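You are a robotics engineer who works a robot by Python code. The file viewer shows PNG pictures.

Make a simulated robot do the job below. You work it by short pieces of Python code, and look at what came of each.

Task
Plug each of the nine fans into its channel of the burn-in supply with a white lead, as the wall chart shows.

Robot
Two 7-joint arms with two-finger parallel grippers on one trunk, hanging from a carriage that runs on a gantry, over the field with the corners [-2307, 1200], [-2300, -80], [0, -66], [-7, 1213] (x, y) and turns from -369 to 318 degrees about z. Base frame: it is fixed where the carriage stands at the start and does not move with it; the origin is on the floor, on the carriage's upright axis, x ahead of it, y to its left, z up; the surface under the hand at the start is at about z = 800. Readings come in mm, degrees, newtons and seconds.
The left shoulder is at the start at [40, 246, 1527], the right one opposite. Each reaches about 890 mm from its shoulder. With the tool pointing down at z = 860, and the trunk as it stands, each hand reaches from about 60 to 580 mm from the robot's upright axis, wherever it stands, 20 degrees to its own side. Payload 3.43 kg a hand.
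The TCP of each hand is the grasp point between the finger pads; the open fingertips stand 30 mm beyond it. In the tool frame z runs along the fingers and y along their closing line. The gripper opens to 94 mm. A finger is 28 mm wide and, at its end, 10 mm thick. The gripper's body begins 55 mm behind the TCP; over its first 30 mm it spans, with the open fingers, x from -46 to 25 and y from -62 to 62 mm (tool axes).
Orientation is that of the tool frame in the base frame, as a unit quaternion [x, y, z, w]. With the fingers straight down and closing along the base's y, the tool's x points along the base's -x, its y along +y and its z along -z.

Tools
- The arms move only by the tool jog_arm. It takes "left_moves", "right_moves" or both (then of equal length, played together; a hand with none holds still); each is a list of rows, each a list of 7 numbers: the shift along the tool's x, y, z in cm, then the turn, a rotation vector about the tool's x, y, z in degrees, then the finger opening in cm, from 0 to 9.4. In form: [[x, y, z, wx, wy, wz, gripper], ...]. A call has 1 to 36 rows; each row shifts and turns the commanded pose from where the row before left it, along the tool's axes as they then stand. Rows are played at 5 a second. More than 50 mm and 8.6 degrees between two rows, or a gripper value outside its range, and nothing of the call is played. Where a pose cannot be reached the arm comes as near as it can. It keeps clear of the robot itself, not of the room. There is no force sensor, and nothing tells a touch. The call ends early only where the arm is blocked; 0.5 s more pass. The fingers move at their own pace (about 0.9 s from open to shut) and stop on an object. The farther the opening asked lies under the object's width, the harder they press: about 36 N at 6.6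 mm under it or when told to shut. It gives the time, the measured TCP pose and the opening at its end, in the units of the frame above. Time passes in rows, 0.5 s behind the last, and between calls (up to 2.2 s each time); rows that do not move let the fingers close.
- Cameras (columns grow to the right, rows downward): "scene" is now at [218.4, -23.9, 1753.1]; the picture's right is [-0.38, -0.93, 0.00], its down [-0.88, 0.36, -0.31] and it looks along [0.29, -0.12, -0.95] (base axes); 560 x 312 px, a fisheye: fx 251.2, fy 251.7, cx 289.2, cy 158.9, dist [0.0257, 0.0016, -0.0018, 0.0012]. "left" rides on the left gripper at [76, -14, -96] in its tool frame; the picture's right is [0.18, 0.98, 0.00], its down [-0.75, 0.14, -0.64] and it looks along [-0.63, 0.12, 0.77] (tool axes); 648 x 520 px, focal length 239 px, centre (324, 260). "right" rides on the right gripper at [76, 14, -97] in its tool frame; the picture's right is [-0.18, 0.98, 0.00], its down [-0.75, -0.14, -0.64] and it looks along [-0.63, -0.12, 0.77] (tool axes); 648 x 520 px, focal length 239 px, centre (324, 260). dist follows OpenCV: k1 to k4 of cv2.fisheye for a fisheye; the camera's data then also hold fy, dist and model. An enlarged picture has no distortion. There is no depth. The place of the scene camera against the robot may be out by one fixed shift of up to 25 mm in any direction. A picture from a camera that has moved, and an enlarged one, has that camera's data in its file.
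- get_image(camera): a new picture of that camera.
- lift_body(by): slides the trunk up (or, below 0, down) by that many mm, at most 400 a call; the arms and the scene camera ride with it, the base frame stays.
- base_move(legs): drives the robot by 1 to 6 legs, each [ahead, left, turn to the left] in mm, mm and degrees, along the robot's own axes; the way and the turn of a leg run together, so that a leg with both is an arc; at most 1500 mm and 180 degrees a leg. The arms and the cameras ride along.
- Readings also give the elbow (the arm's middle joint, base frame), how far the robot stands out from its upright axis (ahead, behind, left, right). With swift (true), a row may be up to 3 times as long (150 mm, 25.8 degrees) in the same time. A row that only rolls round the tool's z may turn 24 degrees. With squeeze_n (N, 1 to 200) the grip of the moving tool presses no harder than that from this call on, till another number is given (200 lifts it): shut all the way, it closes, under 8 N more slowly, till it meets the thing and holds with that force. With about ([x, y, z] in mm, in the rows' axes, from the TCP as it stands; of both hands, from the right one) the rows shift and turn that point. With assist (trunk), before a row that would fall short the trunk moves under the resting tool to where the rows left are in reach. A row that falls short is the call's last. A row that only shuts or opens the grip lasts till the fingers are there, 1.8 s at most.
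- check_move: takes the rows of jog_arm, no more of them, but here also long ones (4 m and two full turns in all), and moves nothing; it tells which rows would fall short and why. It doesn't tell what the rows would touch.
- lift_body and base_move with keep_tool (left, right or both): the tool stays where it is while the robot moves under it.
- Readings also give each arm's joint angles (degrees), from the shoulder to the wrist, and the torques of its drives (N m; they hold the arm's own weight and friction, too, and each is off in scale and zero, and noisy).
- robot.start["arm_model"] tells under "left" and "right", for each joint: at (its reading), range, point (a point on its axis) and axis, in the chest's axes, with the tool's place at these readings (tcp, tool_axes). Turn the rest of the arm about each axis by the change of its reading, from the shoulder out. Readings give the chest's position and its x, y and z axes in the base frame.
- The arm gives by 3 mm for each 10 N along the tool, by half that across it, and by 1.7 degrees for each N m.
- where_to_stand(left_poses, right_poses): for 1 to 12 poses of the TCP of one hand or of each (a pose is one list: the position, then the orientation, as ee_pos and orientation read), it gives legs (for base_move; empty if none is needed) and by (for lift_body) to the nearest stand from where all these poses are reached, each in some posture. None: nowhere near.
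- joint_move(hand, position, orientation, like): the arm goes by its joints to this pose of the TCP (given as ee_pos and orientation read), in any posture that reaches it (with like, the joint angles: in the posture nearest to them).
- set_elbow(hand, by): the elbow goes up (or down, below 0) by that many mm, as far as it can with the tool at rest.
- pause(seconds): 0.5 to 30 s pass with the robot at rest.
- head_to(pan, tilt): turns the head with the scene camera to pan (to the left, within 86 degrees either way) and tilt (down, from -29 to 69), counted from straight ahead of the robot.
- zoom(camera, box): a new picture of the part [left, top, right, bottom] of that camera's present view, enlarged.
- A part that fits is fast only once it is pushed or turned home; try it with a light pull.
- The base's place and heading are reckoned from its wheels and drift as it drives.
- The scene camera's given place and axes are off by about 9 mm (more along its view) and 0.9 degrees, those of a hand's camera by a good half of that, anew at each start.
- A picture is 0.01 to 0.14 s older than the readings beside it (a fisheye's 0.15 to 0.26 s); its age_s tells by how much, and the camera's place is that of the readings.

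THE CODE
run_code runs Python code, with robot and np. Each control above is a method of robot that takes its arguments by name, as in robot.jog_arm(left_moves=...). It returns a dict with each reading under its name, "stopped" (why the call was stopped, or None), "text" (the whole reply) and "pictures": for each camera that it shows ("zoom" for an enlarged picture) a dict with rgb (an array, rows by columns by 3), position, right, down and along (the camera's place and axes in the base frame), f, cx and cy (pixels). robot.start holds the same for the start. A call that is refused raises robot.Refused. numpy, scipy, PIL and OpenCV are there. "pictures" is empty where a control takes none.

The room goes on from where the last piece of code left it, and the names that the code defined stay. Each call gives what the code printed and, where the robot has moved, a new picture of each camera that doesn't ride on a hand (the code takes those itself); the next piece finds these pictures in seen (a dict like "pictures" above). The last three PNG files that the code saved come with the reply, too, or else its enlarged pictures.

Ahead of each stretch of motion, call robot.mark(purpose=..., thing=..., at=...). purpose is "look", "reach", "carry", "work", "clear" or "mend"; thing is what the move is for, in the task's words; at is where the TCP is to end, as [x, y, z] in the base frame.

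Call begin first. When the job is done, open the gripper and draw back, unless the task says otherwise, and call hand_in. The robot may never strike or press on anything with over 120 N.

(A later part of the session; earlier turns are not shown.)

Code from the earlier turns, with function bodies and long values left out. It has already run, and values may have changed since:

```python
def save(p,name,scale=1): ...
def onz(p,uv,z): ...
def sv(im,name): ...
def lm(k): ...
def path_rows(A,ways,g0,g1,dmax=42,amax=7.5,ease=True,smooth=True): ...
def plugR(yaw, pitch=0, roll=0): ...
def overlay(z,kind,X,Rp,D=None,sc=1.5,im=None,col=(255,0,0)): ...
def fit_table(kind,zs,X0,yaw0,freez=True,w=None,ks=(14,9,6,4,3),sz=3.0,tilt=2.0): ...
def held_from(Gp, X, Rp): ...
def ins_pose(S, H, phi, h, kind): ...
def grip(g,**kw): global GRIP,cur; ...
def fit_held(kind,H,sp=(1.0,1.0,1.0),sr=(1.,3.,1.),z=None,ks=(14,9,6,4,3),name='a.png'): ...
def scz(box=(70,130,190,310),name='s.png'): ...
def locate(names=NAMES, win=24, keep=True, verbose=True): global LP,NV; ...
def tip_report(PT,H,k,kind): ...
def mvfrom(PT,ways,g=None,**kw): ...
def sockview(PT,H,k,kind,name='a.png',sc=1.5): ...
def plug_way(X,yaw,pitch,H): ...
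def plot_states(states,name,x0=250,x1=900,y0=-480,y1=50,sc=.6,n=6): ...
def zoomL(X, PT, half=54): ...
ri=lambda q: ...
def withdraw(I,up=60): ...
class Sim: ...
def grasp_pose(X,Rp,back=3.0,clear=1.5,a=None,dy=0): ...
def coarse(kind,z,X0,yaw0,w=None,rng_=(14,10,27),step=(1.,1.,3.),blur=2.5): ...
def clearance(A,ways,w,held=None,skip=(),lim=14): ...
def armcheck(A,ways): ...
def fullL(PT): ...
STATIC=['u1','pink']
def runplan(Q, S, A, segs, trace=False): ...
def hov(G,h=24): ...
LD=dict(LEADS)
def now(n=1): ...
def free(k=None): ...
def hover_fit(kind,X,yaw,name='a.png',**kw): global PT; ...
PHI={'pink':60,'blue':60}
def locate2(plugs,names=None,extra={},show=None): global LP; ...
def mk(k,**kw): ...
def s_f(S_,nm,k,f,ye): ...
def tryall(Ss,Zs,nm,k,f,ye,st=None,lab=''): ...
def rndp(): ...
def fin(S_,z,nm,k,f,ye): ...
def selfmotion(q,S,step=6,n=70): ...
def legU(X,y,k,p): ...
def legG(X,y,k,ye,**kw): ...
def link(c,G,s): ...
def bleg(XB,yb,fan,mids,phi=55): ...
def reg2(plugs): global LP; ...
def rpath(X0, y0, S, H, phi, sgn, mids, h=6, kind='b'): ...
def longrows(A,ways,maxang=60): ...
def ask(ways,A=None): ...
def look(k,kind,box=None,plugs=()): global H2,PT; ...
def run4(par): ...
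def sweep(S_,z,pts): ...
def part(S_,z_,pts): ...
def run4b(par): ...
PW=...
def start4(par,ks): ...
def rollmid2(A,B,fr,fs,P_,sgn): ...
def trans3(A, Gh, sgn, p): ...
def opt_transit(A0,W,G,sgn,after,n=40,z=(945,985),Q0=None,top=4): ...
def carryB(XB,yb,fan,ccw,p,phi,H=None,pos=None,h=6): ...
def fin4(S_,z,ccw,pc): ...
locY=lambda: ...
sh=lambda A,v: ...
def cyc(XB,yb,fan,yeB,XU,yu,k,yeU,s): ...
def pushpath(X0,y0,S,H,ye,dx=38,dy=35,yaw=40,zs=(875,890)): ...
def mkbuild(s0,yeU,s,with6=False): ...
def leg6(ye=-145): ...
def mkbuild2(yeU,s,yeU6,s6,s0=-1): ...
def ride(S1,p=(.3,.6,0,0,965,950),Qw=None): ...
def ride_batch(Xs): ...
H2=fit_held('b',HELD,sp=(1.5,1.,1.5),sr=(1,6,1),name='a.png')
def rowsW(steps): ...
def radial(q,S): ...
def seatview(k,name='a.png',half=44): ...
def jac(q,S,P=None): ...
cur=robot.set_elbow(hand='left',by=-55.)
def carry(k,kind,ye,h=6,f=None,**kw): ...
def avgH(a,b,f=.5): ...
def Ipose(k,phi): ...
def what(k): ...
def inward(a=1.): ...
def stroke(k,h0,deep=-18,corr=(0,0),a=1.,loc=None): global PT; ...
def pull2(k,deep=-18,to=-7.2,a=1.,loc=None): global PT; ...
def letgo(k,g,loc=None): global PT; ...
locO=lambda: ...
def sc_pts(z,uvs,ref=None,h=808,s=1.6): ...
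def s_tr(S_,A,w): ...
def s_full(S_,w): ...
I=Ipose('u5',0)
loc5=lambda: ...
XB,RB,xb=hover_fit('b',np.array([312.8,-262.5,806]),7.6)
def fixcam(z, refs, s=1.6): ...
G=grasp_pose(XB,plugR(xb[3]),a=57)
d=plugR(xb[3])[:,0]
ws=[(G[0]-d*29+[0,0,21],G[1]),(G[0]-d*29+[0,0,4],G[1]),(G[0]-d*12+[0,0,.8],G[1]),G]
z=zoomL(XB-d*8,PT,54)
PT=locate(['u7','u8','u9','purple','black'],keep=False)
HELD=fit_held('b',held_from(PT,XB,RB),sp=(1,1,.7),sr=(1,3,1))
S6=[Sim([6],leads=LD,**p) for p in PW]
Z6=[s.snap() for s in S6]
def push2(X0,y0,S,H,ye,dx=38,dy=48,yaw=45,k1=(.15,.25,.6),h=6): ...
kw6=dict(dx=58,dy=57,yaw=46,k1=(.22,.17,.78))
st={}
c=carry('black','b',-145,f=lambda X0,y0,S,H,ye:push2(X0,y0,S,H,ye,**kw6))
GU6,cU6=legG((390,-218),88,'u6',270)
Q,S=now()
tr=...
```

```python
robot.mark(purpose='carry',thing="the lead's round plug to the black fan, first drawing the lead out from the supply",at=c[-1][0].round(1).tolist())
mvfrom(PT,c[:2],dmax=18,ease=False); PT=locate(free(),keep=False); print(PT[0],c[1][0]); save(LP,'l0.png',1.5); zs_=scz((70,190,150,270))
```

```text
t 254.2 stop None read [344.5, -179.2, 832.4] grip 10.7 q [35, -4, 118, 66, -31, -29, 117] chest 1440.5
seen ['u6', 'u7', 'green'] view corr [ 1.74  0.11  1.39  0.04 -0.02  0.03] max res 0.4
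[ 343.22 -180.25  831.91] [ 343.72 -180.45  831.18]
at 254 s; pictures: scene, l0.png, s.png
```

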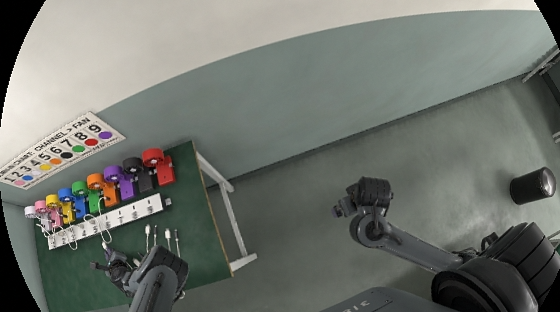

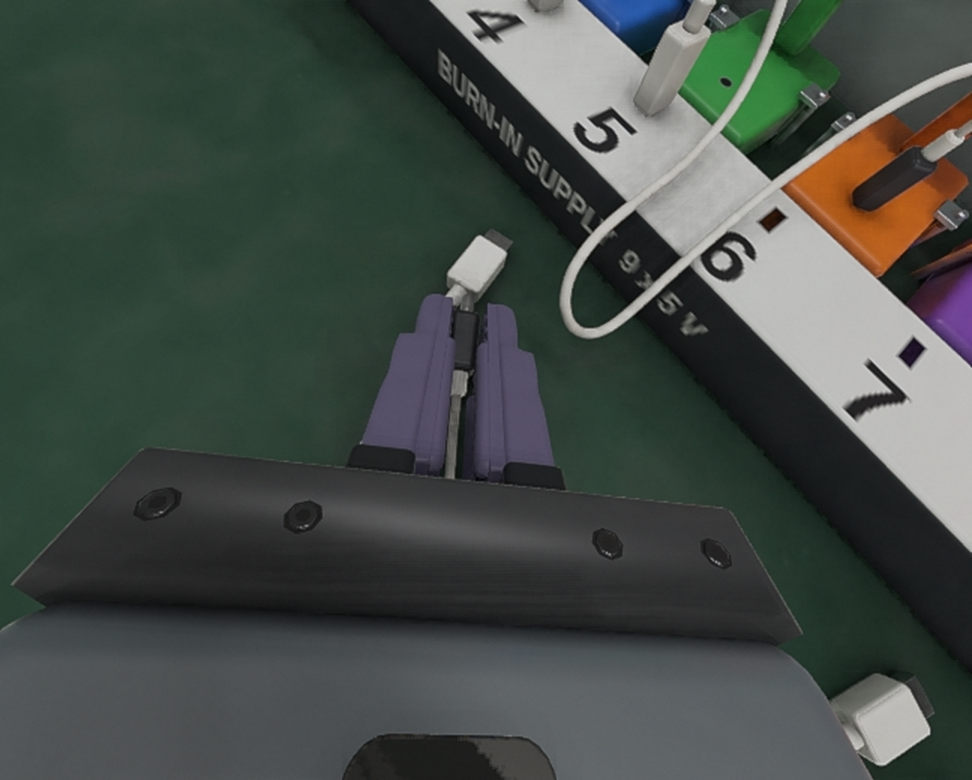

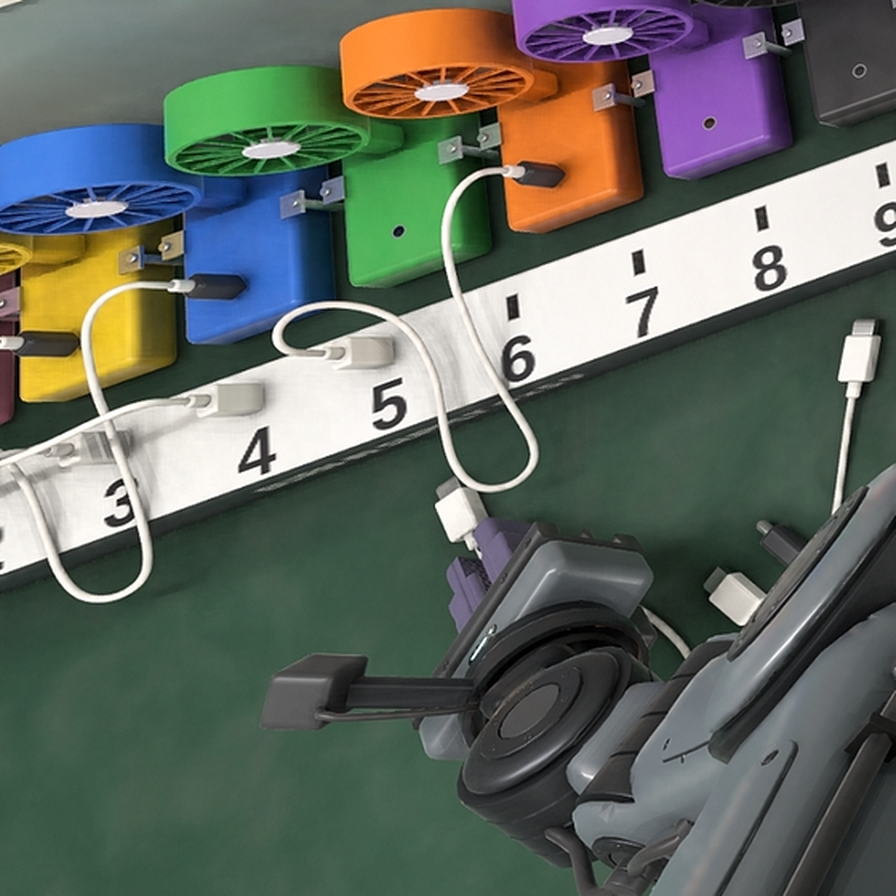

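```python
LL=fullL(PT); a_=onz(LL,np.array([492,245])/1.5,808); b_=onz(LL,np.array([463,286])/1.5,808); print(a_,b_); d_=a_-b_; y_=np.degrees(np.arctan2(d_[0],-d_[1]))
z=zoomL(a_-plugR(y_)[:,0]*10,PT,54); Xc,yc=coarse('u',z,a_,y_,w=cur['left_grip_width']); XU,RU,xu=fit_table('u',[z],Xc,yc,w=cur['left_grip_width'],sz=.3); sv(overlay(z,'u',XU,RU),'b.png')
for dy in (0,-5):
  for psi in (75,90):
    Gt=grasp_pose(np.array([XU[0]+14,XU[1]+dy,805.5]),plugR(psi),a=57); print(dy,psi,clearance(hov(Gt,40),[Gt],23))
```

```text
[ 390.61 -236.2   808.  ] [ 381.42 -212.66  808.  ]
u plug [ 390.02 -236.24  805.17   19.23    1.      0.95] table 799.65 med 0.45 n 177
0 75 {('finger', 'bench'): (1.5, 0.75), ('body', 'strip'): (4.5, 0.75)}
0 90 {('finger', 'strip'): (12.6, 0.75), ('finger', 'bench'): (1.5, 0.75), ('body', 'strip'): (-2.1, 0.75)}
-5 75 {('finger', 'strip'): (13.0, 0.75), ('finger', 'bench'): (1.5, 0.75), ('body', 'strip'): (-0.5, 0.75)}
-5 90 {('finger', 'strip'): (7.6, 0.75), ('body', 'strip'): (-2.1, 0.75), ('finger', 'bench'): (1.5, 0.75)}
at 254 s; pictures: b.png
```

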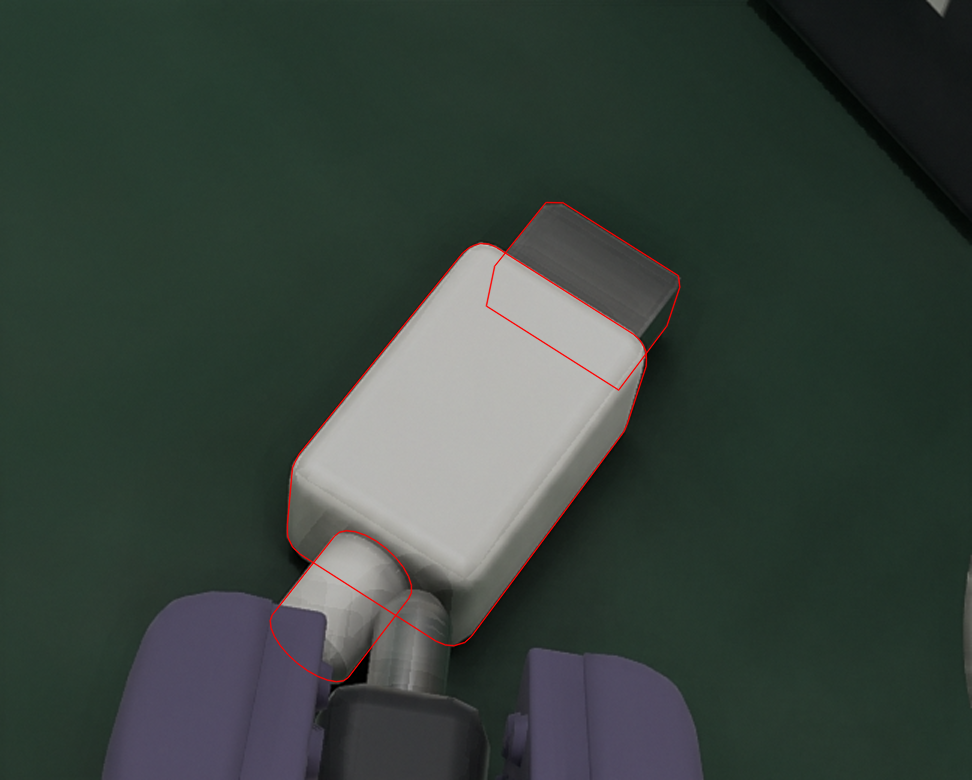

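```python
c2=c[2:]; print(clearance(PT,c2,10.7,held=HELD),armcheck(PT,c2),ask(c2)[:200])
robot.mark(purpose='carry',thing="the lead's round plug to the black fan",at=c[-1][0].round(1).tolist())
mvfrom(PT,c2); look('black','b',box=(70,170,170,270),plugs=['orange']); print(PT[0],c[-1][0])
```

```text
{('finger', 'bench'): (10.9, 0.0), ('plug', 'bench'): (10.5, 0.0), ('plug', 'fan'): (6.4, 0.99)} margin 13 step 5 end [19, 40, -40, 76, -17, -52, 88] every row is in reach
t 260.7 stop None read [111.5, -373.9, 877.1] grip 10.7 q [19, 39, -40, 75, -16, -52, 88] chest 1440.6
orange score 3.53; used ['u6', 'u7', 'u8', 'u9', 'green', 'purple', 'red', 'orange'] view corr [ 0.14  0.1   0.82 -0.06  0.02  0.03] max res 2.2
held shift(d,w,u) [ 0.29 -0.05 -0.49] turn [ 0.13 -0.43  0.07] sd [0.26 0.04 0.44 1.04 0.69 0.35] med 0.46 n 59 X [ 0.15 -0.23 43.82] tilt 56.4
tip - socket [ 1.8  -1.56  5.17] axis [0.1 0.1] yaw of width -55.0
tip - socket [ 2.07 -1.88  4.88] axis [-0.2  0.4] yaw of width -55.2
[ 110.38 -375.19  877.  ] [ 108.64 -373.58  877.83]
at 261 s; pictures: scene, a.png, l0.png, s.png
```

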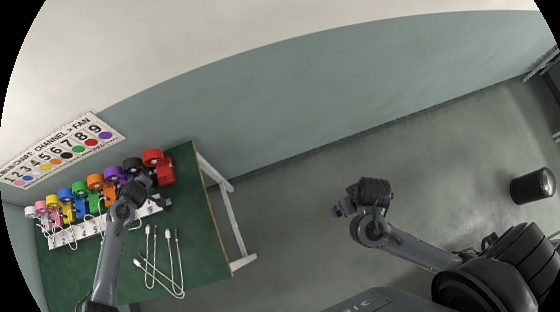

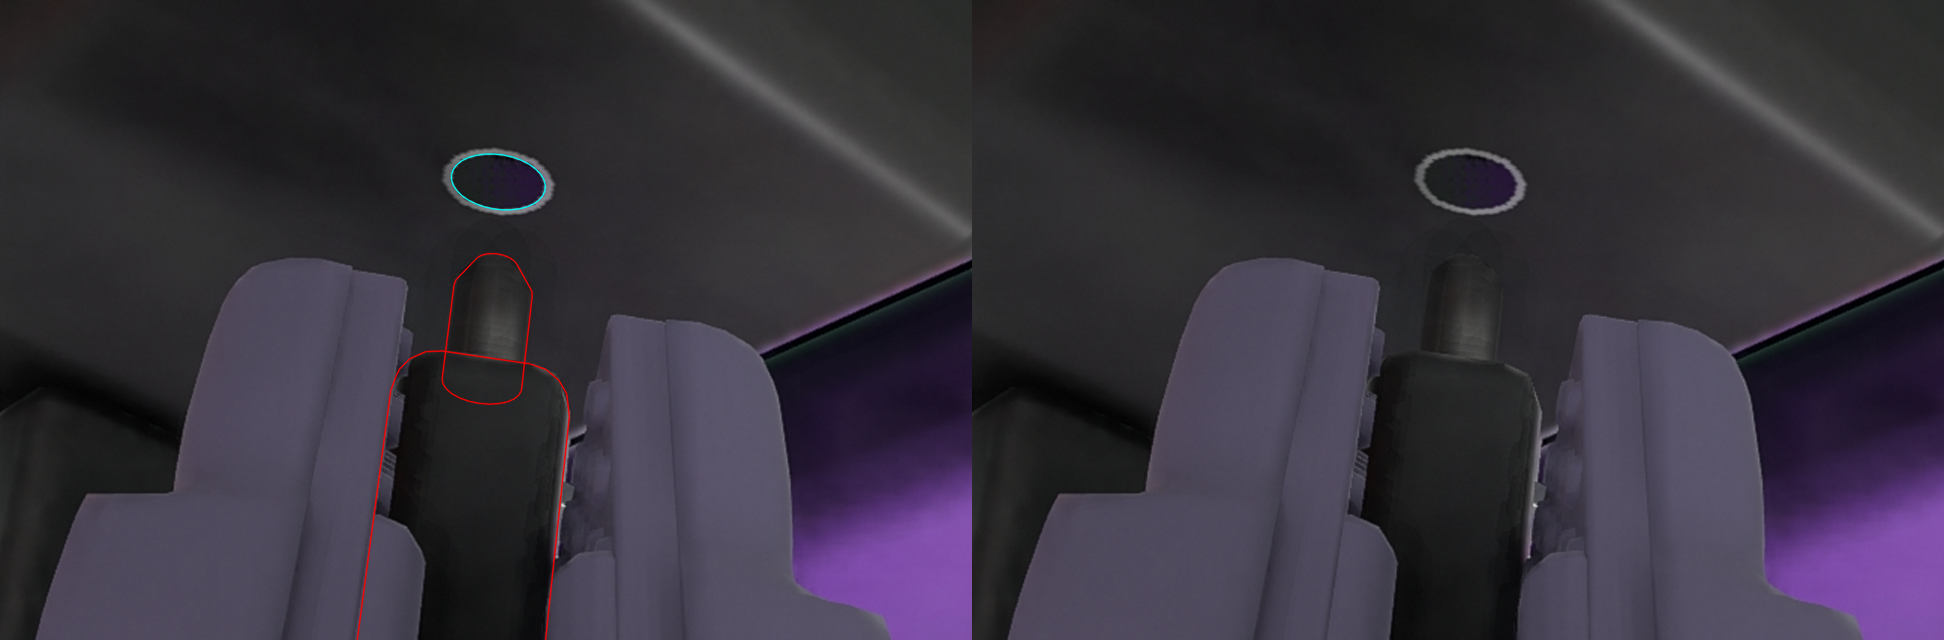

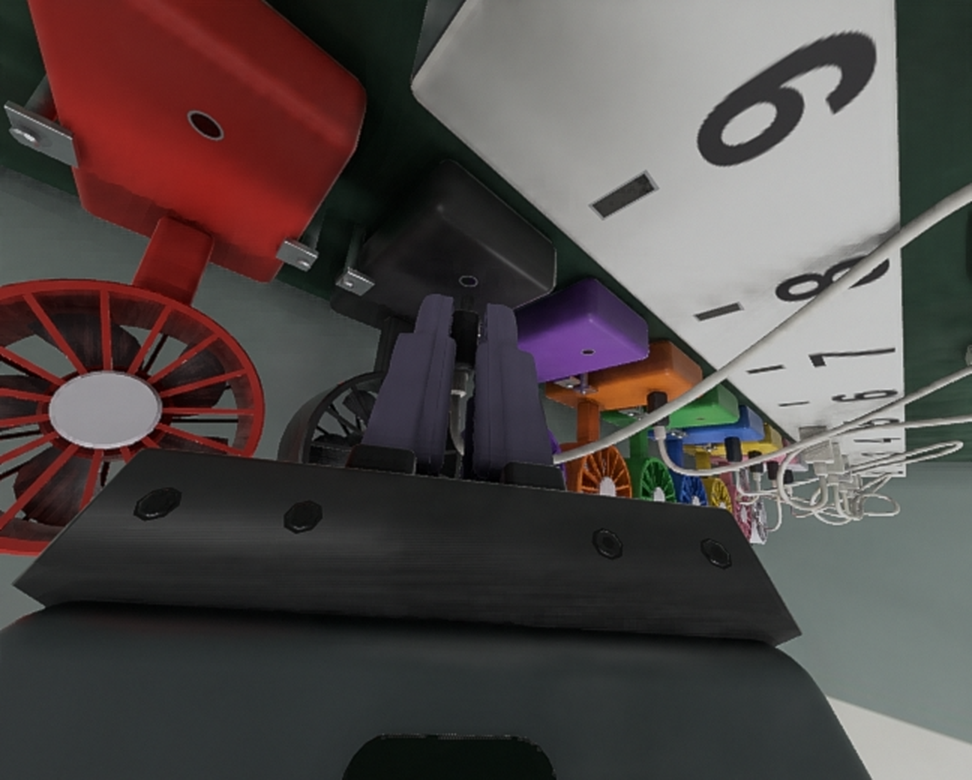

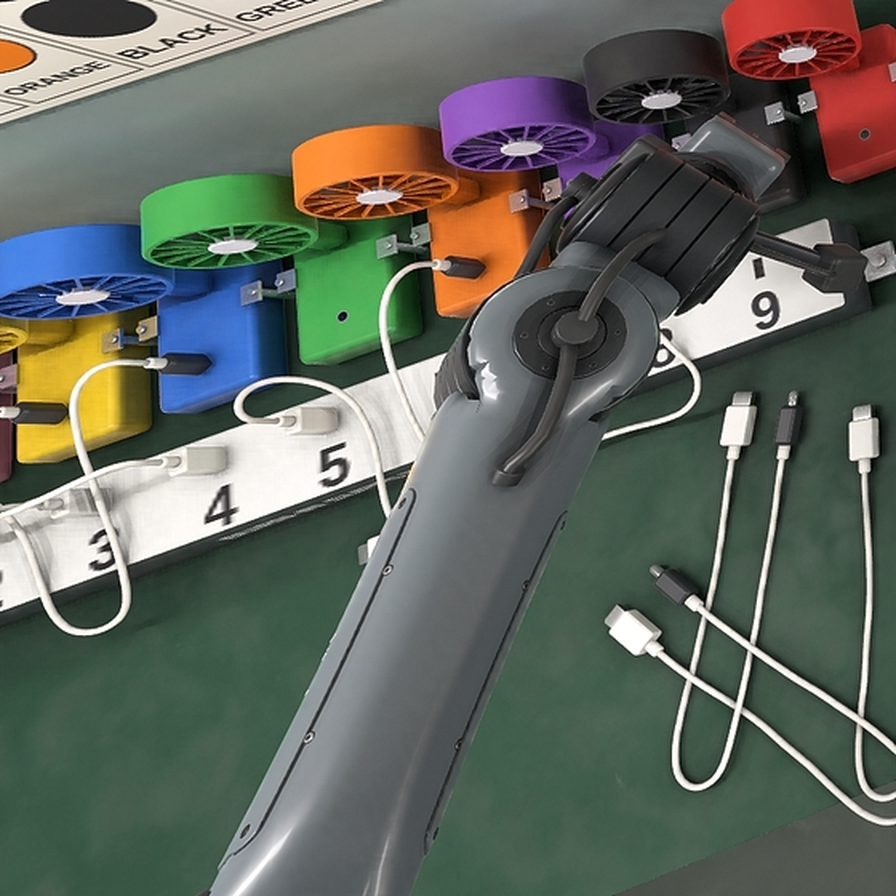

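```python
def centre(k,phi,loc,share=.72,f=.4):
    global PT,HELD,I
    kind='u' if k[0]=='u' else 'b'; HELD=avgH(HELD,H2,f); I=Ipose(k,phi); PHI[k]=phi
    e=tip_report(PT,HELD,k,kind); robot.mark(purpose='work',thing='press the %s home in %s'%what(k),at=I(-9.2)[0].round(1).tolist())
    mvfrom((PT[0]-(1-share)*e*[1,1,0]+[0,0,.6],PT[1]),[I(1.5)],dmax=4,ease=False)
    PT=loc(); e=tip_report(PT,HELD,k,kind); sockview(PT,HELD,k,kind); return e
locK=lambda:locate(['u7','u8','u9','purple','red'],keep=False)
e=centre('black',55,locK)
```

```text
tip - socket [ 1.91 -1.68  5.06] axis [-0.   0.2] yaw of width -55.1
t 261.3 stop None read [108.6, -373.4, 873.4] grip 10.7 q [19, 39, -41, 75, -16, -52, 87] chest 1440.6
seen ['u7', 'u8', 'u9', 'purple', 'red'] view corr [ 0.55  0.53 -0.51  0.01  0.04 -0.03] max res 0.3
tip - socket [-0.38 -0.61  1.01] axis [-0.   0.2] yaw of width -55.0
at 261 s; pictures: scene, a.png
```

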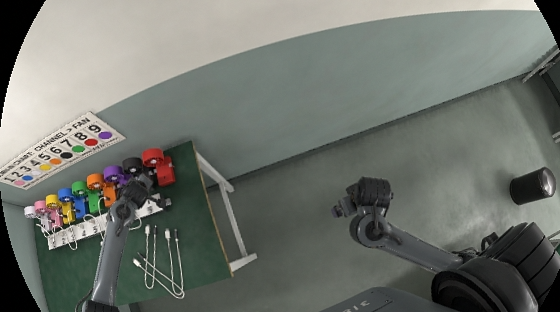

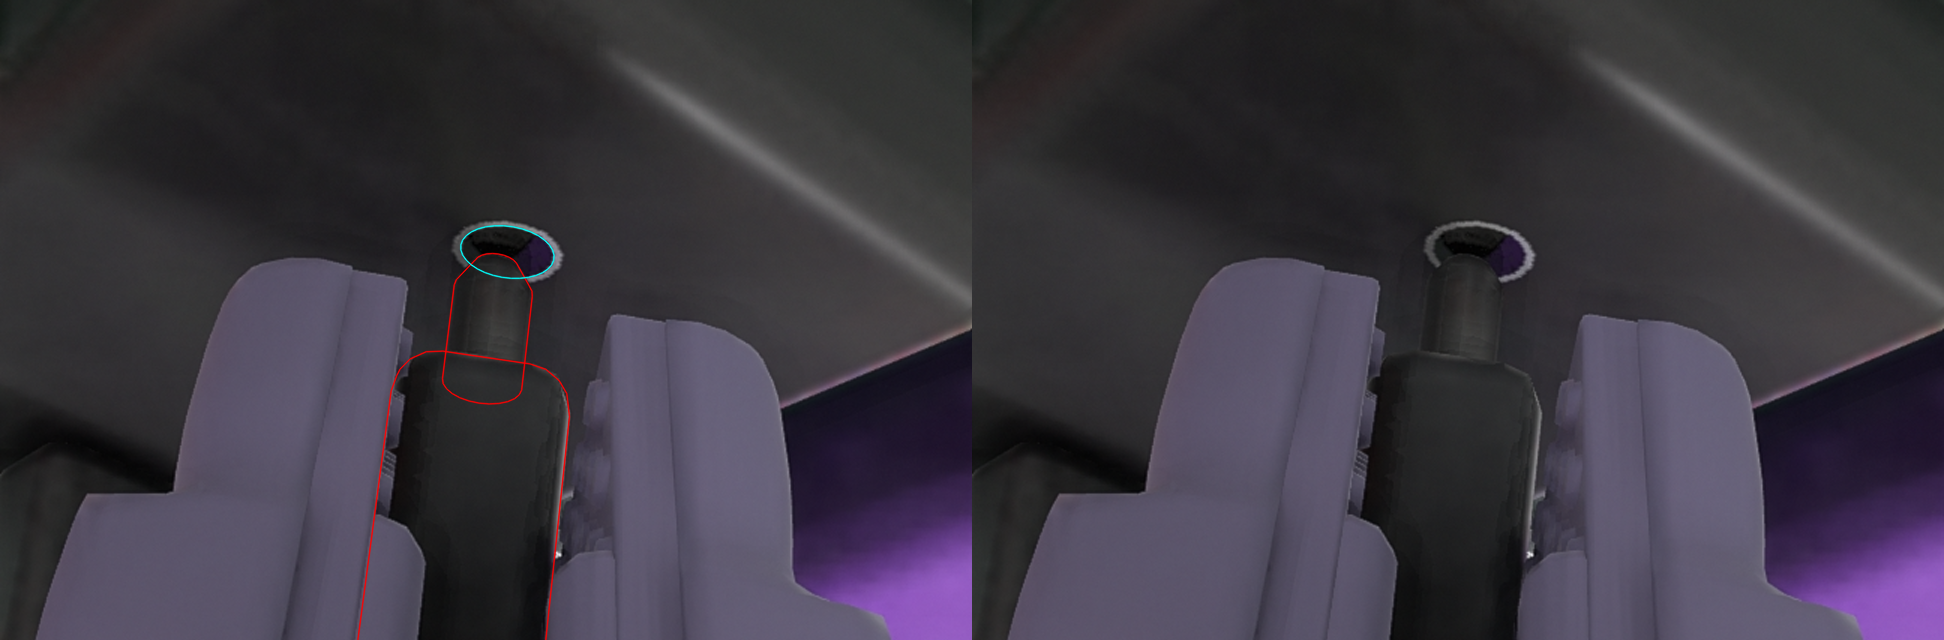

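```python
def stroke2(k,e,loc,deep=-18,a=1.,share=.7):
    global PT,LAG
    A=I(1.5); c_=-share*e*[1,1,0]; LAG=e[2]-1.5; T=A[1]
    mvfrom(A,[(I(-1.5)[0]+c_,T),(I(-8)[0]+c_,T),(I(deep-LAG)[0]+c_+inward(a),T)],dmax=4.5,ease=False,smooth=False)
    print(cur['left_joint torques']); PT=loc(); e=tip_report(PT,HELD,k,'u' if k[0]=='u' else 'b'); seatview(k); return e
e=stroke2('black',e,locK,a=.7)
```

```text
t 262.5 stop None read [108.4, -372.0, 862.6] grip 10.7 q [19, 38, -42, 73, -13, -51, 86] chest 1440.9
[7.54, 6.14, 5.28, -0.57, -0.14, 0.63, -0.2]
seen ['u7', 'u8', 'u9', 'purple', 'red'] view corr [-1.35  1.31  0.39 -0.01 -0.09  0.1 ] max res 0.3
tip - socket [-0.05 -0.05 -9.4 ] axis [ 0.1 -0.3] yaw of width -54.8
at 263 s; pictures: scene, a.png
```

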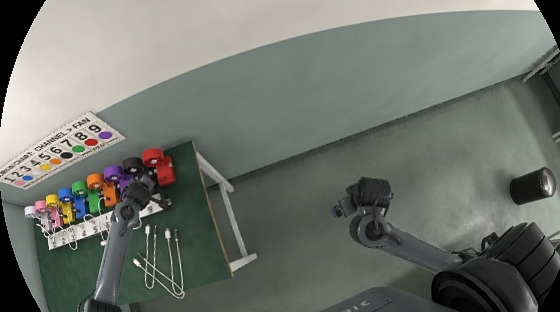

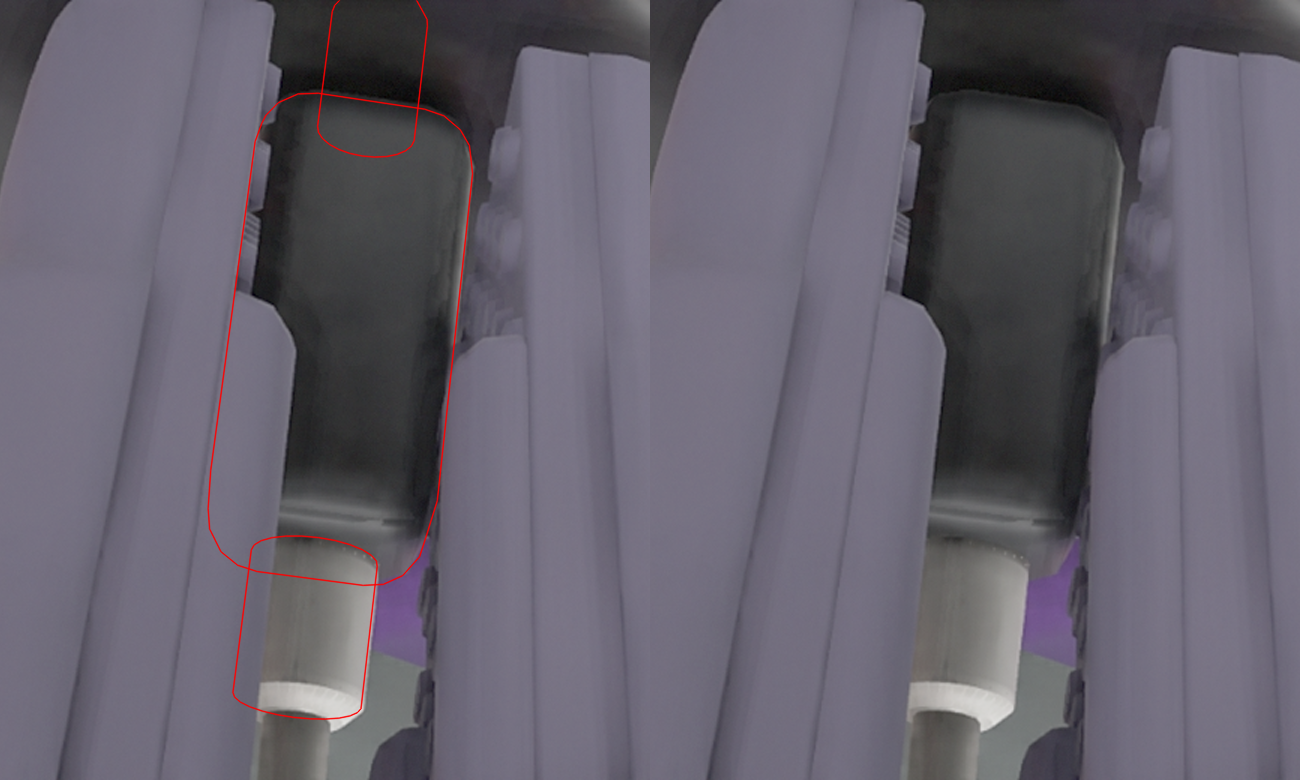

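```python
e=pull2('black',a=.7,to=-7.7,loc=locK)
if e[2]<-8.9: letgo('black',2.5,loc=locK)
zs_=scz((85,200,145,260))
```

```text
t 263.1 stop None read [108.6, -372.3, 862.9] grip 10.7 torq [16.39, 7.43, 11.05, 4.37, 1.42, 0.03, -0.09]
rose 0.3
seen ['u7', 'u8', 'u9', 'purple', 'red'] view corr [-1.06  0.45  0.63  0.04 -0.01  0.07] max res 0.3
tip - socket [-0.07 -0.06 -9.38] axis [-0.   0.1] yaw of width -54.9
t 263.9 grip 24.7 None
sprang 2.4
seen ['u7', 'u8', 'u9', 'purple', 'red'] view corr [-0.9   0.54  0.61  0.05  0.09  0.02] max res 0.4
at 264 s; pictures: scene, a.png, l0.png, s.png
```

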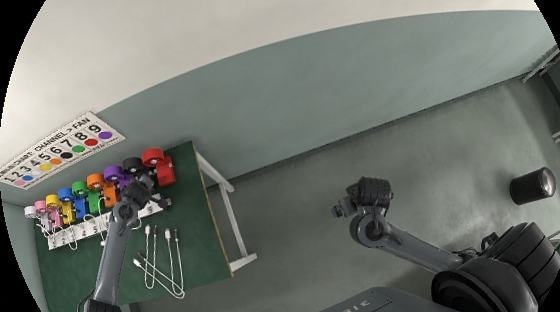

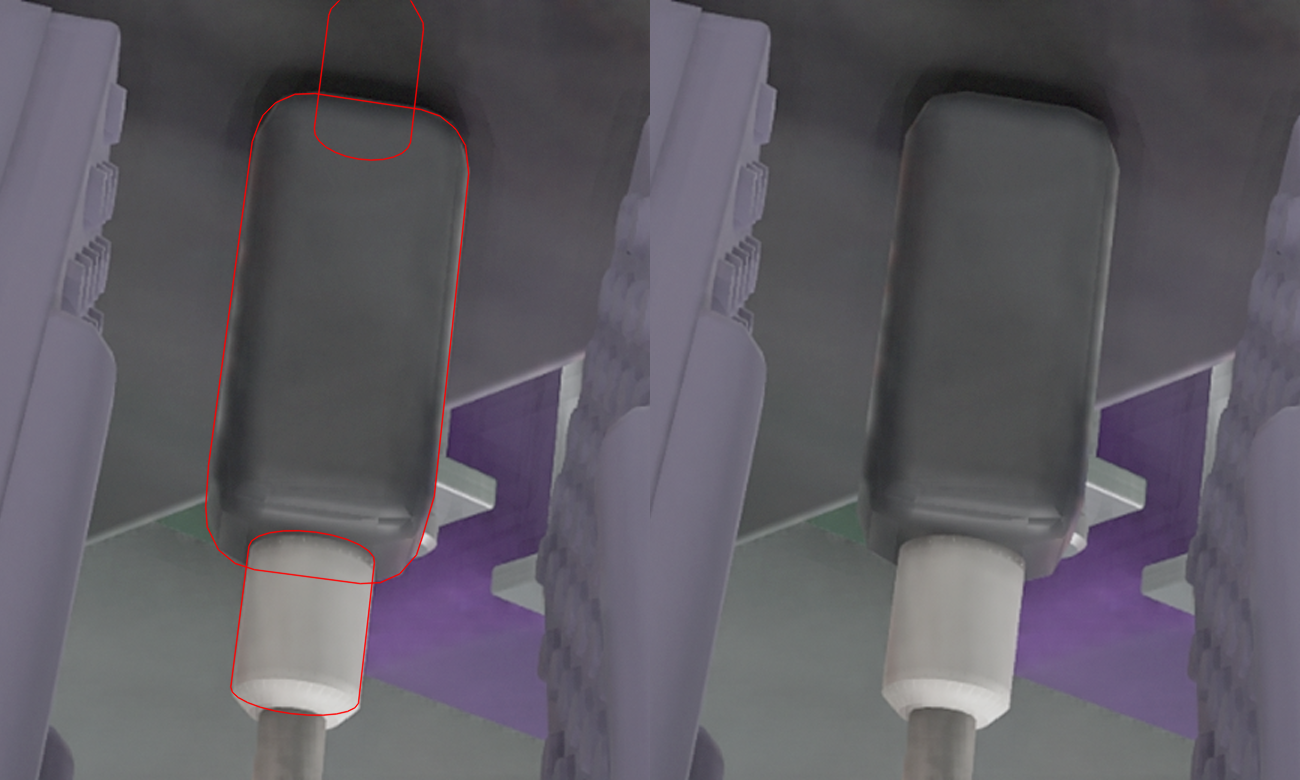

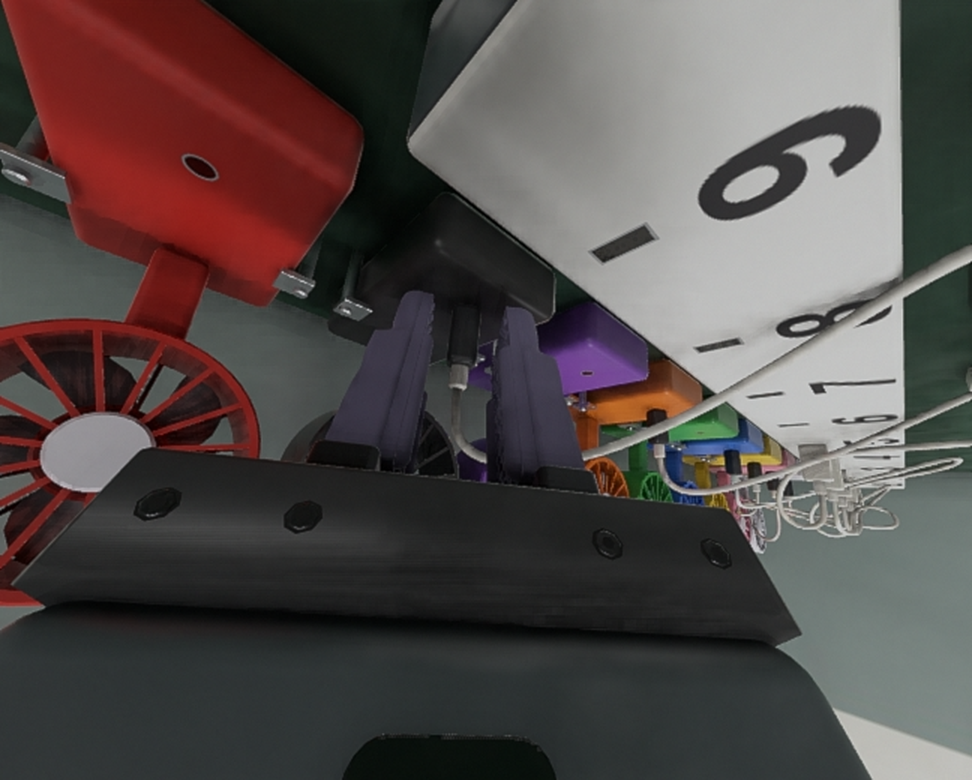

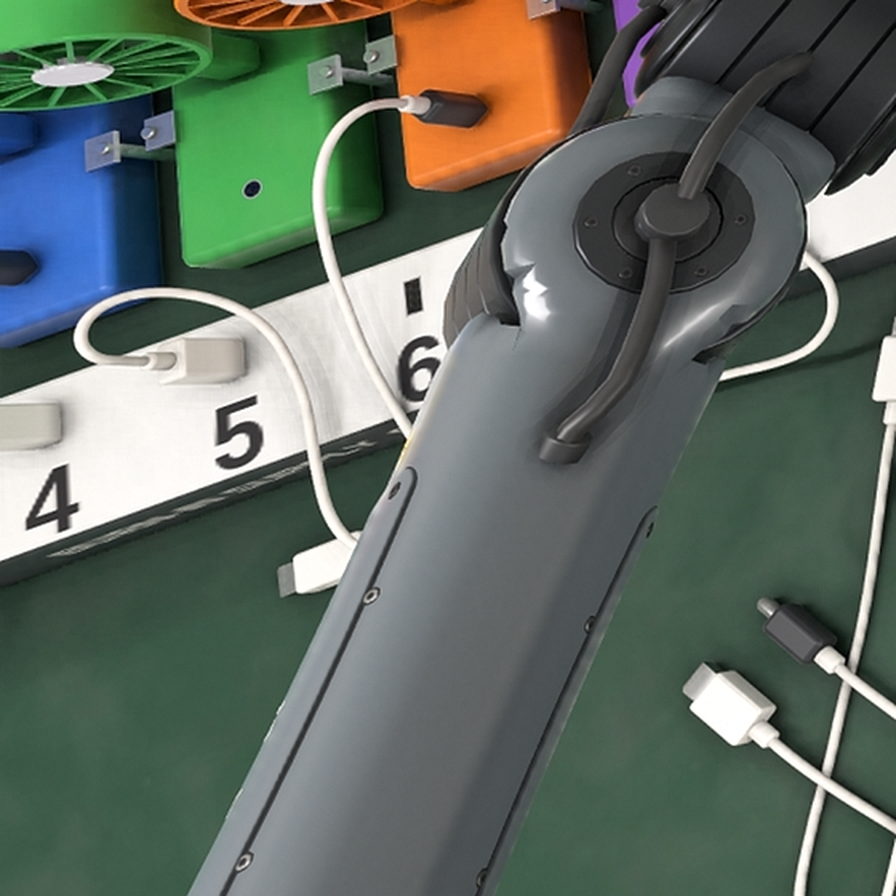

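```python
zc=fixcam(zs_,[((414,296),lm('u6')),((252,189),lm('green'))])
P=np.array([onz(zc,np.array(u)/1.6,h) for u,h in (((293,562),811),((298,593),808),((279,565),808),((282,596),806),((352,537),811),((338,580),805))]); print(P.round(1))
for a_ in (57,54,52,50):
    Gt=grasp_pose(np.array([400,-238,805.5]),plugR(88),a=a_); Ht=held_from(Gt,np.array([400,-238,805.5]),plugR(88)); Et=ins_pose(lm('u6'),Ht,0,-9,'u')
    print(a_,clearance(hov(Gt,40),[Gt],23),clearance(hov(Et,30),[Et],15,lim=25))
```

```text
fix [-6.8  8.8  0.2  0.3  0.2 -0.1] [ 0.2  0.3 -0.2 -0.3]
[[ 398.8 -239.3  811. ]
 [ 400.3 -227.3  808. ]
 [ 406.7 -240.7  808. ]
 [ 408.1 -228.8  806. ]
 [ 375.9 -240.7  811. ]
 [ 387.4 -227.3  805. ]]
57 {('finger', 'strip'): (12.0, 0.75), ('finger', 'bench'): (1.5, 0.75), ('body', 'strip'): (-2.1, 0.75)} {('finger', 'strip'): (2.6, 0.67)}
54 {('finger', 'strip'): (12.0, 0.75), ('finger', 'bench'): (1.5, 0.75), ('body', 'strip'): (2.0, 0.75)} {('finger', 'strip'): (2.6, 0.67)}
52 {('finger', 'strip'): (12.0, 0.75), ('finger', 'bench'): (1.5, 0.75), ('body', 'strip'): (4.6, 0.75)} {('finger', 'strip'): (2.6, 0.67)}
50 {('finger', 'strip'): (12.0, 0.75), ('finger', 'bench'): (1.5, 0.75), ('body', 'strip'): (7.2, 0.75)} {('finger', 'strip'): (2.6, 0.67)}
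at 264 s; pictures: none, as the robot has not moved
```

```python
AG=51
def upath(X0,y0,S,H,ye,h=6):
    X0=np.asarray(X0,float); E=np.r_[S[:2],S[2]+8.92+h]
    return [plug_way(X0+[-3,16,24],y0+3,5,H),plug_way([372,-205,872],y0+(ye-y0)*.2,30,H),plug_way([305,-255,892],y0+(ye-y0)*.65,75,H),plug_way(E+[-30,10,12],y0+(ye-y0)*.97,90,H),plug_way(E,ye,90,H)]
XU=np.array([399.5,-235,805.5]); GU6=grasp_pose(XU,plugR(88),a=AG); Ht=held_from(GU6,XU,plugR(88)); cU6=upath(XU,88,lm('u6'),Ht,270.3)+[ins_pose(lm('u6'),Ht,0,-12,'u')]
W=withdraw(PT,85); p=opt_transit(PT,W,GU6,1,[cU6],n=20)
w=[W]+trans3(W,hov(GU6),1,(.3,.6,0,25,960,945)); print(clearance(PT,w,26),clearance(GU6,cU6,15,held=Ht)); print(armcheck(PT,w+[GU6]+cU6),ask(w+[GU6]+cU6)[:300]); print(len(path_rows(PT,w,0,0)[0]))
```

```text
[  0.81   1.13  23.33   4.01 949.06 932.45] [24, 15] [[42, 44, -91, 41, -35, -48, -8], [30, 39, -40, 48, -27, -65, 133]]
[  0.62   0.73  13.47   8.61 949.99 930.22] [32, 14] [[39, 45, -86, 42, -32, -50, -12], [27, 38, -35, 49, -21, -67, 125]]
[  0.05   0.95 -39.09   8.89 980.21 935.07] [17, 14] [[40, 45, -89, 42, -34, -49, -10], [28, 39, -38, 49, -24, -66, 129]]
[  0.3   0.6   0.    0.  960.  950. ] [35, 13] [[37, 45, -82, 43, -30, -52, -16], [25, 37, -31, 50, -14, -68, 117]]
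{('finger', 'black'): (5.3, 0.0)} {('finger', 'bench'): (11.1, 0.0), ('plug', 'bench'): (9.2, 0.0), ('plug', 'strip'): (-12.1, 0.99), ('finger', 'strip'): (-0.4, 0.99)}
margin 13 step 7 end [24, 36, -30, 51, -12, -68, 114] every row is in reach
23
at 264 s; pictures: scene
```

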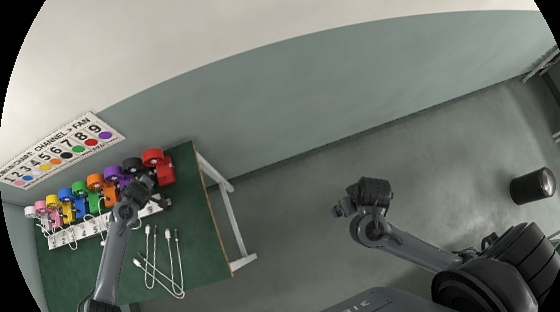

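```python
robot.mark(purpose='reach',thing="the flat plug of the black fan's lead",at=GU6[0].round(1).tolist())
mvfrom(PT,w,g=2.8)
XU,RU,xu=hover_fit('u',XU,88); print(PT[0],hov(GU6)[0]); zs_=scz((80,200,140,260))
```

```text
t 269.1 stop None read [364.0, -231.1, 854.5] grip 27.7 q [36, 50, -77, 52, -33, -57, -17] chest 1440.8
seen [] view corr [0. 0. 0. 0. 0. 0.] max res 0.0
u plug [ 402.9  -232.92  805.33   91.46   -0.05   -0.4 ] table 799.81 med 0.01 n 173
[ 366.27 -230.98  854.75] [ 364.5  -233.73  855.5 ]
at 269 s; pictures: scene, a.png, l0.png, s.png
```

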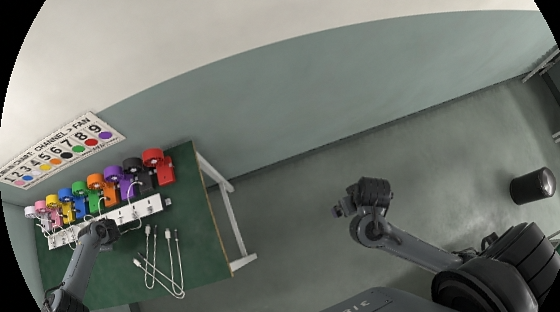

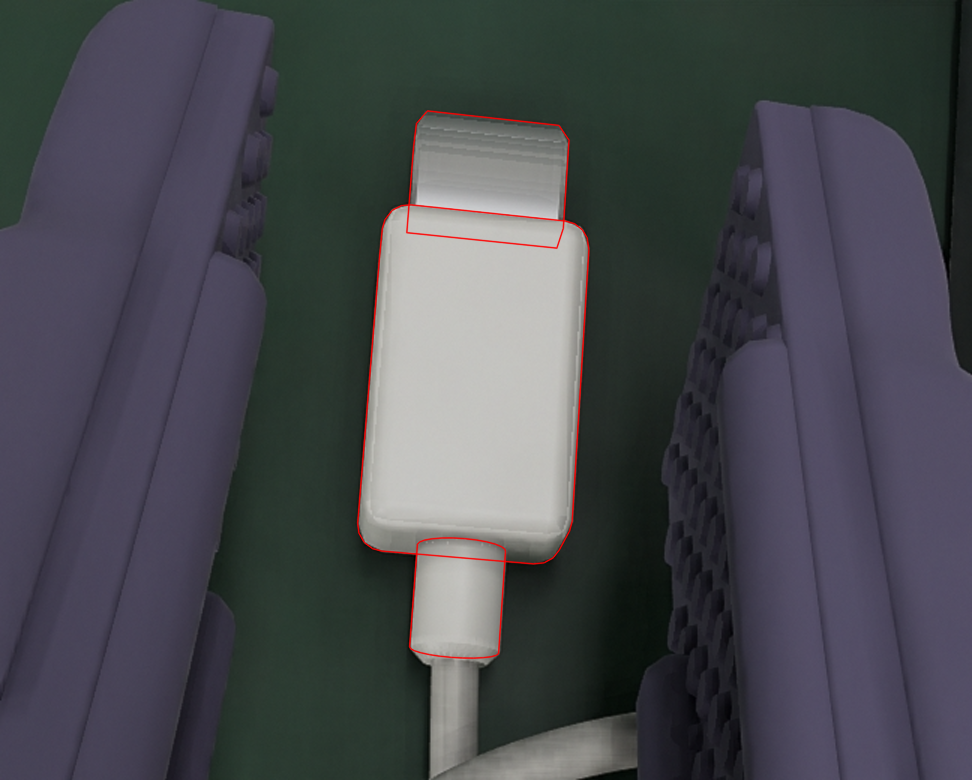

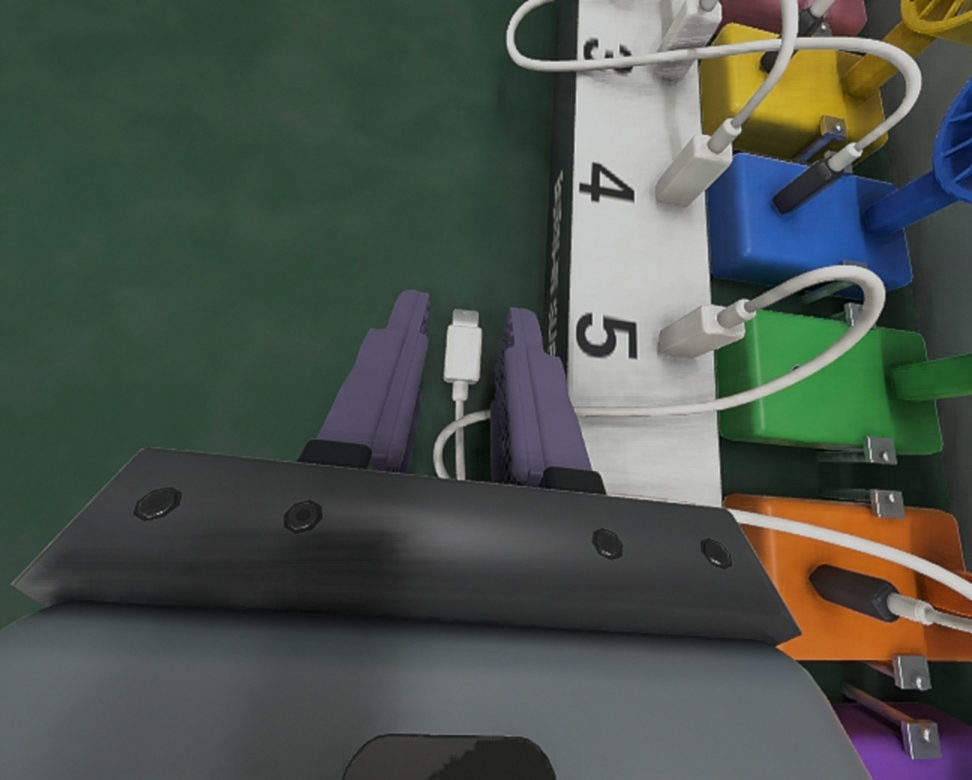

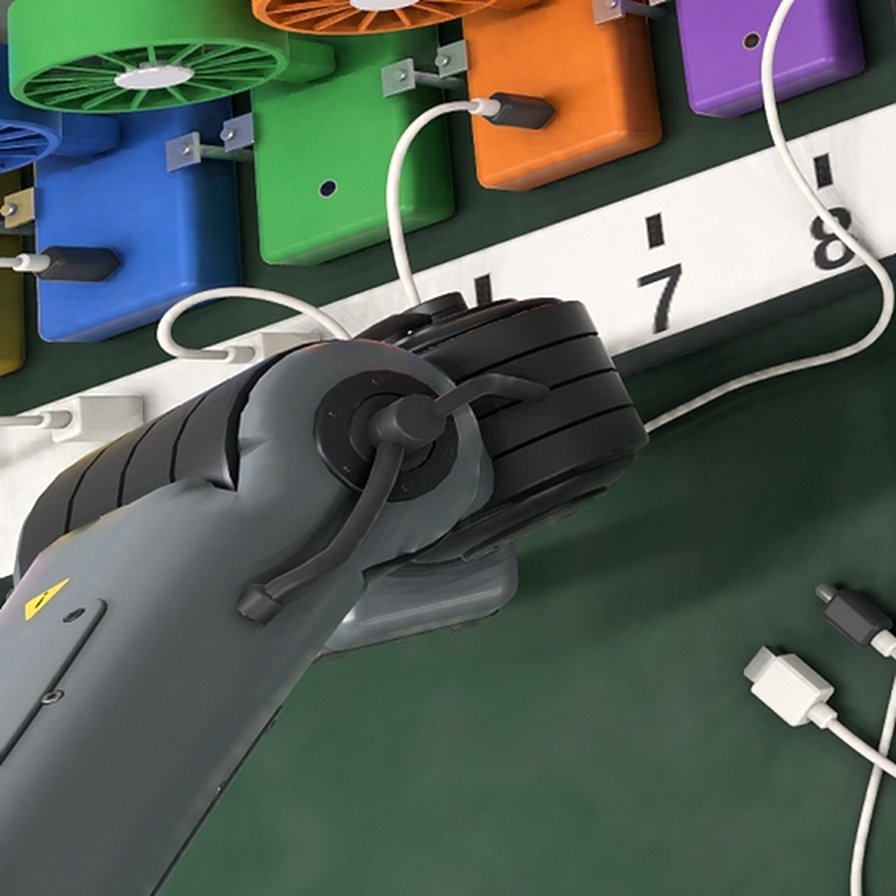

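```python
PT=locate2(['u5','u4','blue','orange'],names=[]); z=zoomL(XU-RU[:,0]*10,PT,54); Xc,yc=coarse('u',z,XU,xu[3],w=cur['left_grip_width']); XU,RU,xu=fit_table('u',[z],Xc,yc,w=cur['left_grip_width'],sz=.3)
G=grasp_pose(XU,plugR(xu[3]),a=AG); print(PT[0],G[0],clearance(PT,[G],24))
mvfrom(PT,[G],dmax=12,ease=False,g=2.4); grip(0.); PT=locate2(['u5','u4','blue'],names=[]); print(PT[0],G[0]); HELD=fit_held('u',held_from(PT,XU,plugR(xu[3])),sp=(1,1,.7),sr=(1,3,1)); save(LP,'l0.png',1.5)
c=carry('u6','u',270,f=upath)
```

```text
u5 score 1.67; u4 score 3.14; blue score 2.21; used ['u5', 'u4', 'blue'] view corr [ 0.56  3.07 -0.19  0.   -0.26  0.02] max res 2.8
u plug [ 399.96 -234.55  805.18   91.45   -0.22   -0.62] table 799.66 med 0.01 n 172
[ 363.33 -232.37  854.49] [ 364.94 -235.39  831.5 ] {('finger', 'bench'): (1.5, 0.67), ('finger', 'strip'): (12.4, 0.67), ('body', 'strip'): (5.9, 0.67)}
t 270.1 stop None read [366.1, -234.4, 832.1] grip 24.1 q [36, 44, -76, 40, -30, -53, -19] chest 1440.8
t 270.9 grip 14.6 None
u5 score 2.93; u4 score 3.37; blue score 3.86; used ['u5', 'u4', 'blue'] view corr [ 1.53  1.7   0.4   0.1   0.04 -0.05] max res 0.8
[ 365.07 -235.15  833.25] [ 364.94 -235.39  831.5 ]
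held shift(d,w,u) [-1.03  0.44  1.6 ] turn [ 0.43 -2.75  0.14] sd [0.15 0.03 0.32 0.85 0.31 0.33] med 0.02 n 82 X [ 0.97 -0.04 42.97] tilt 47.9
y0 91.6 {('finger', 'bench'): (12.3, 0.0), ('plug', 'bench'): (9.9, 0.0), ('plug', 'strip'): (5.9, 0.99)}
margin 14 step 7 end [22, 36, -30, 55, -3, -72, 107]
every row is in reach
at 271 s; pictures: scene, a.png, l0.png
```

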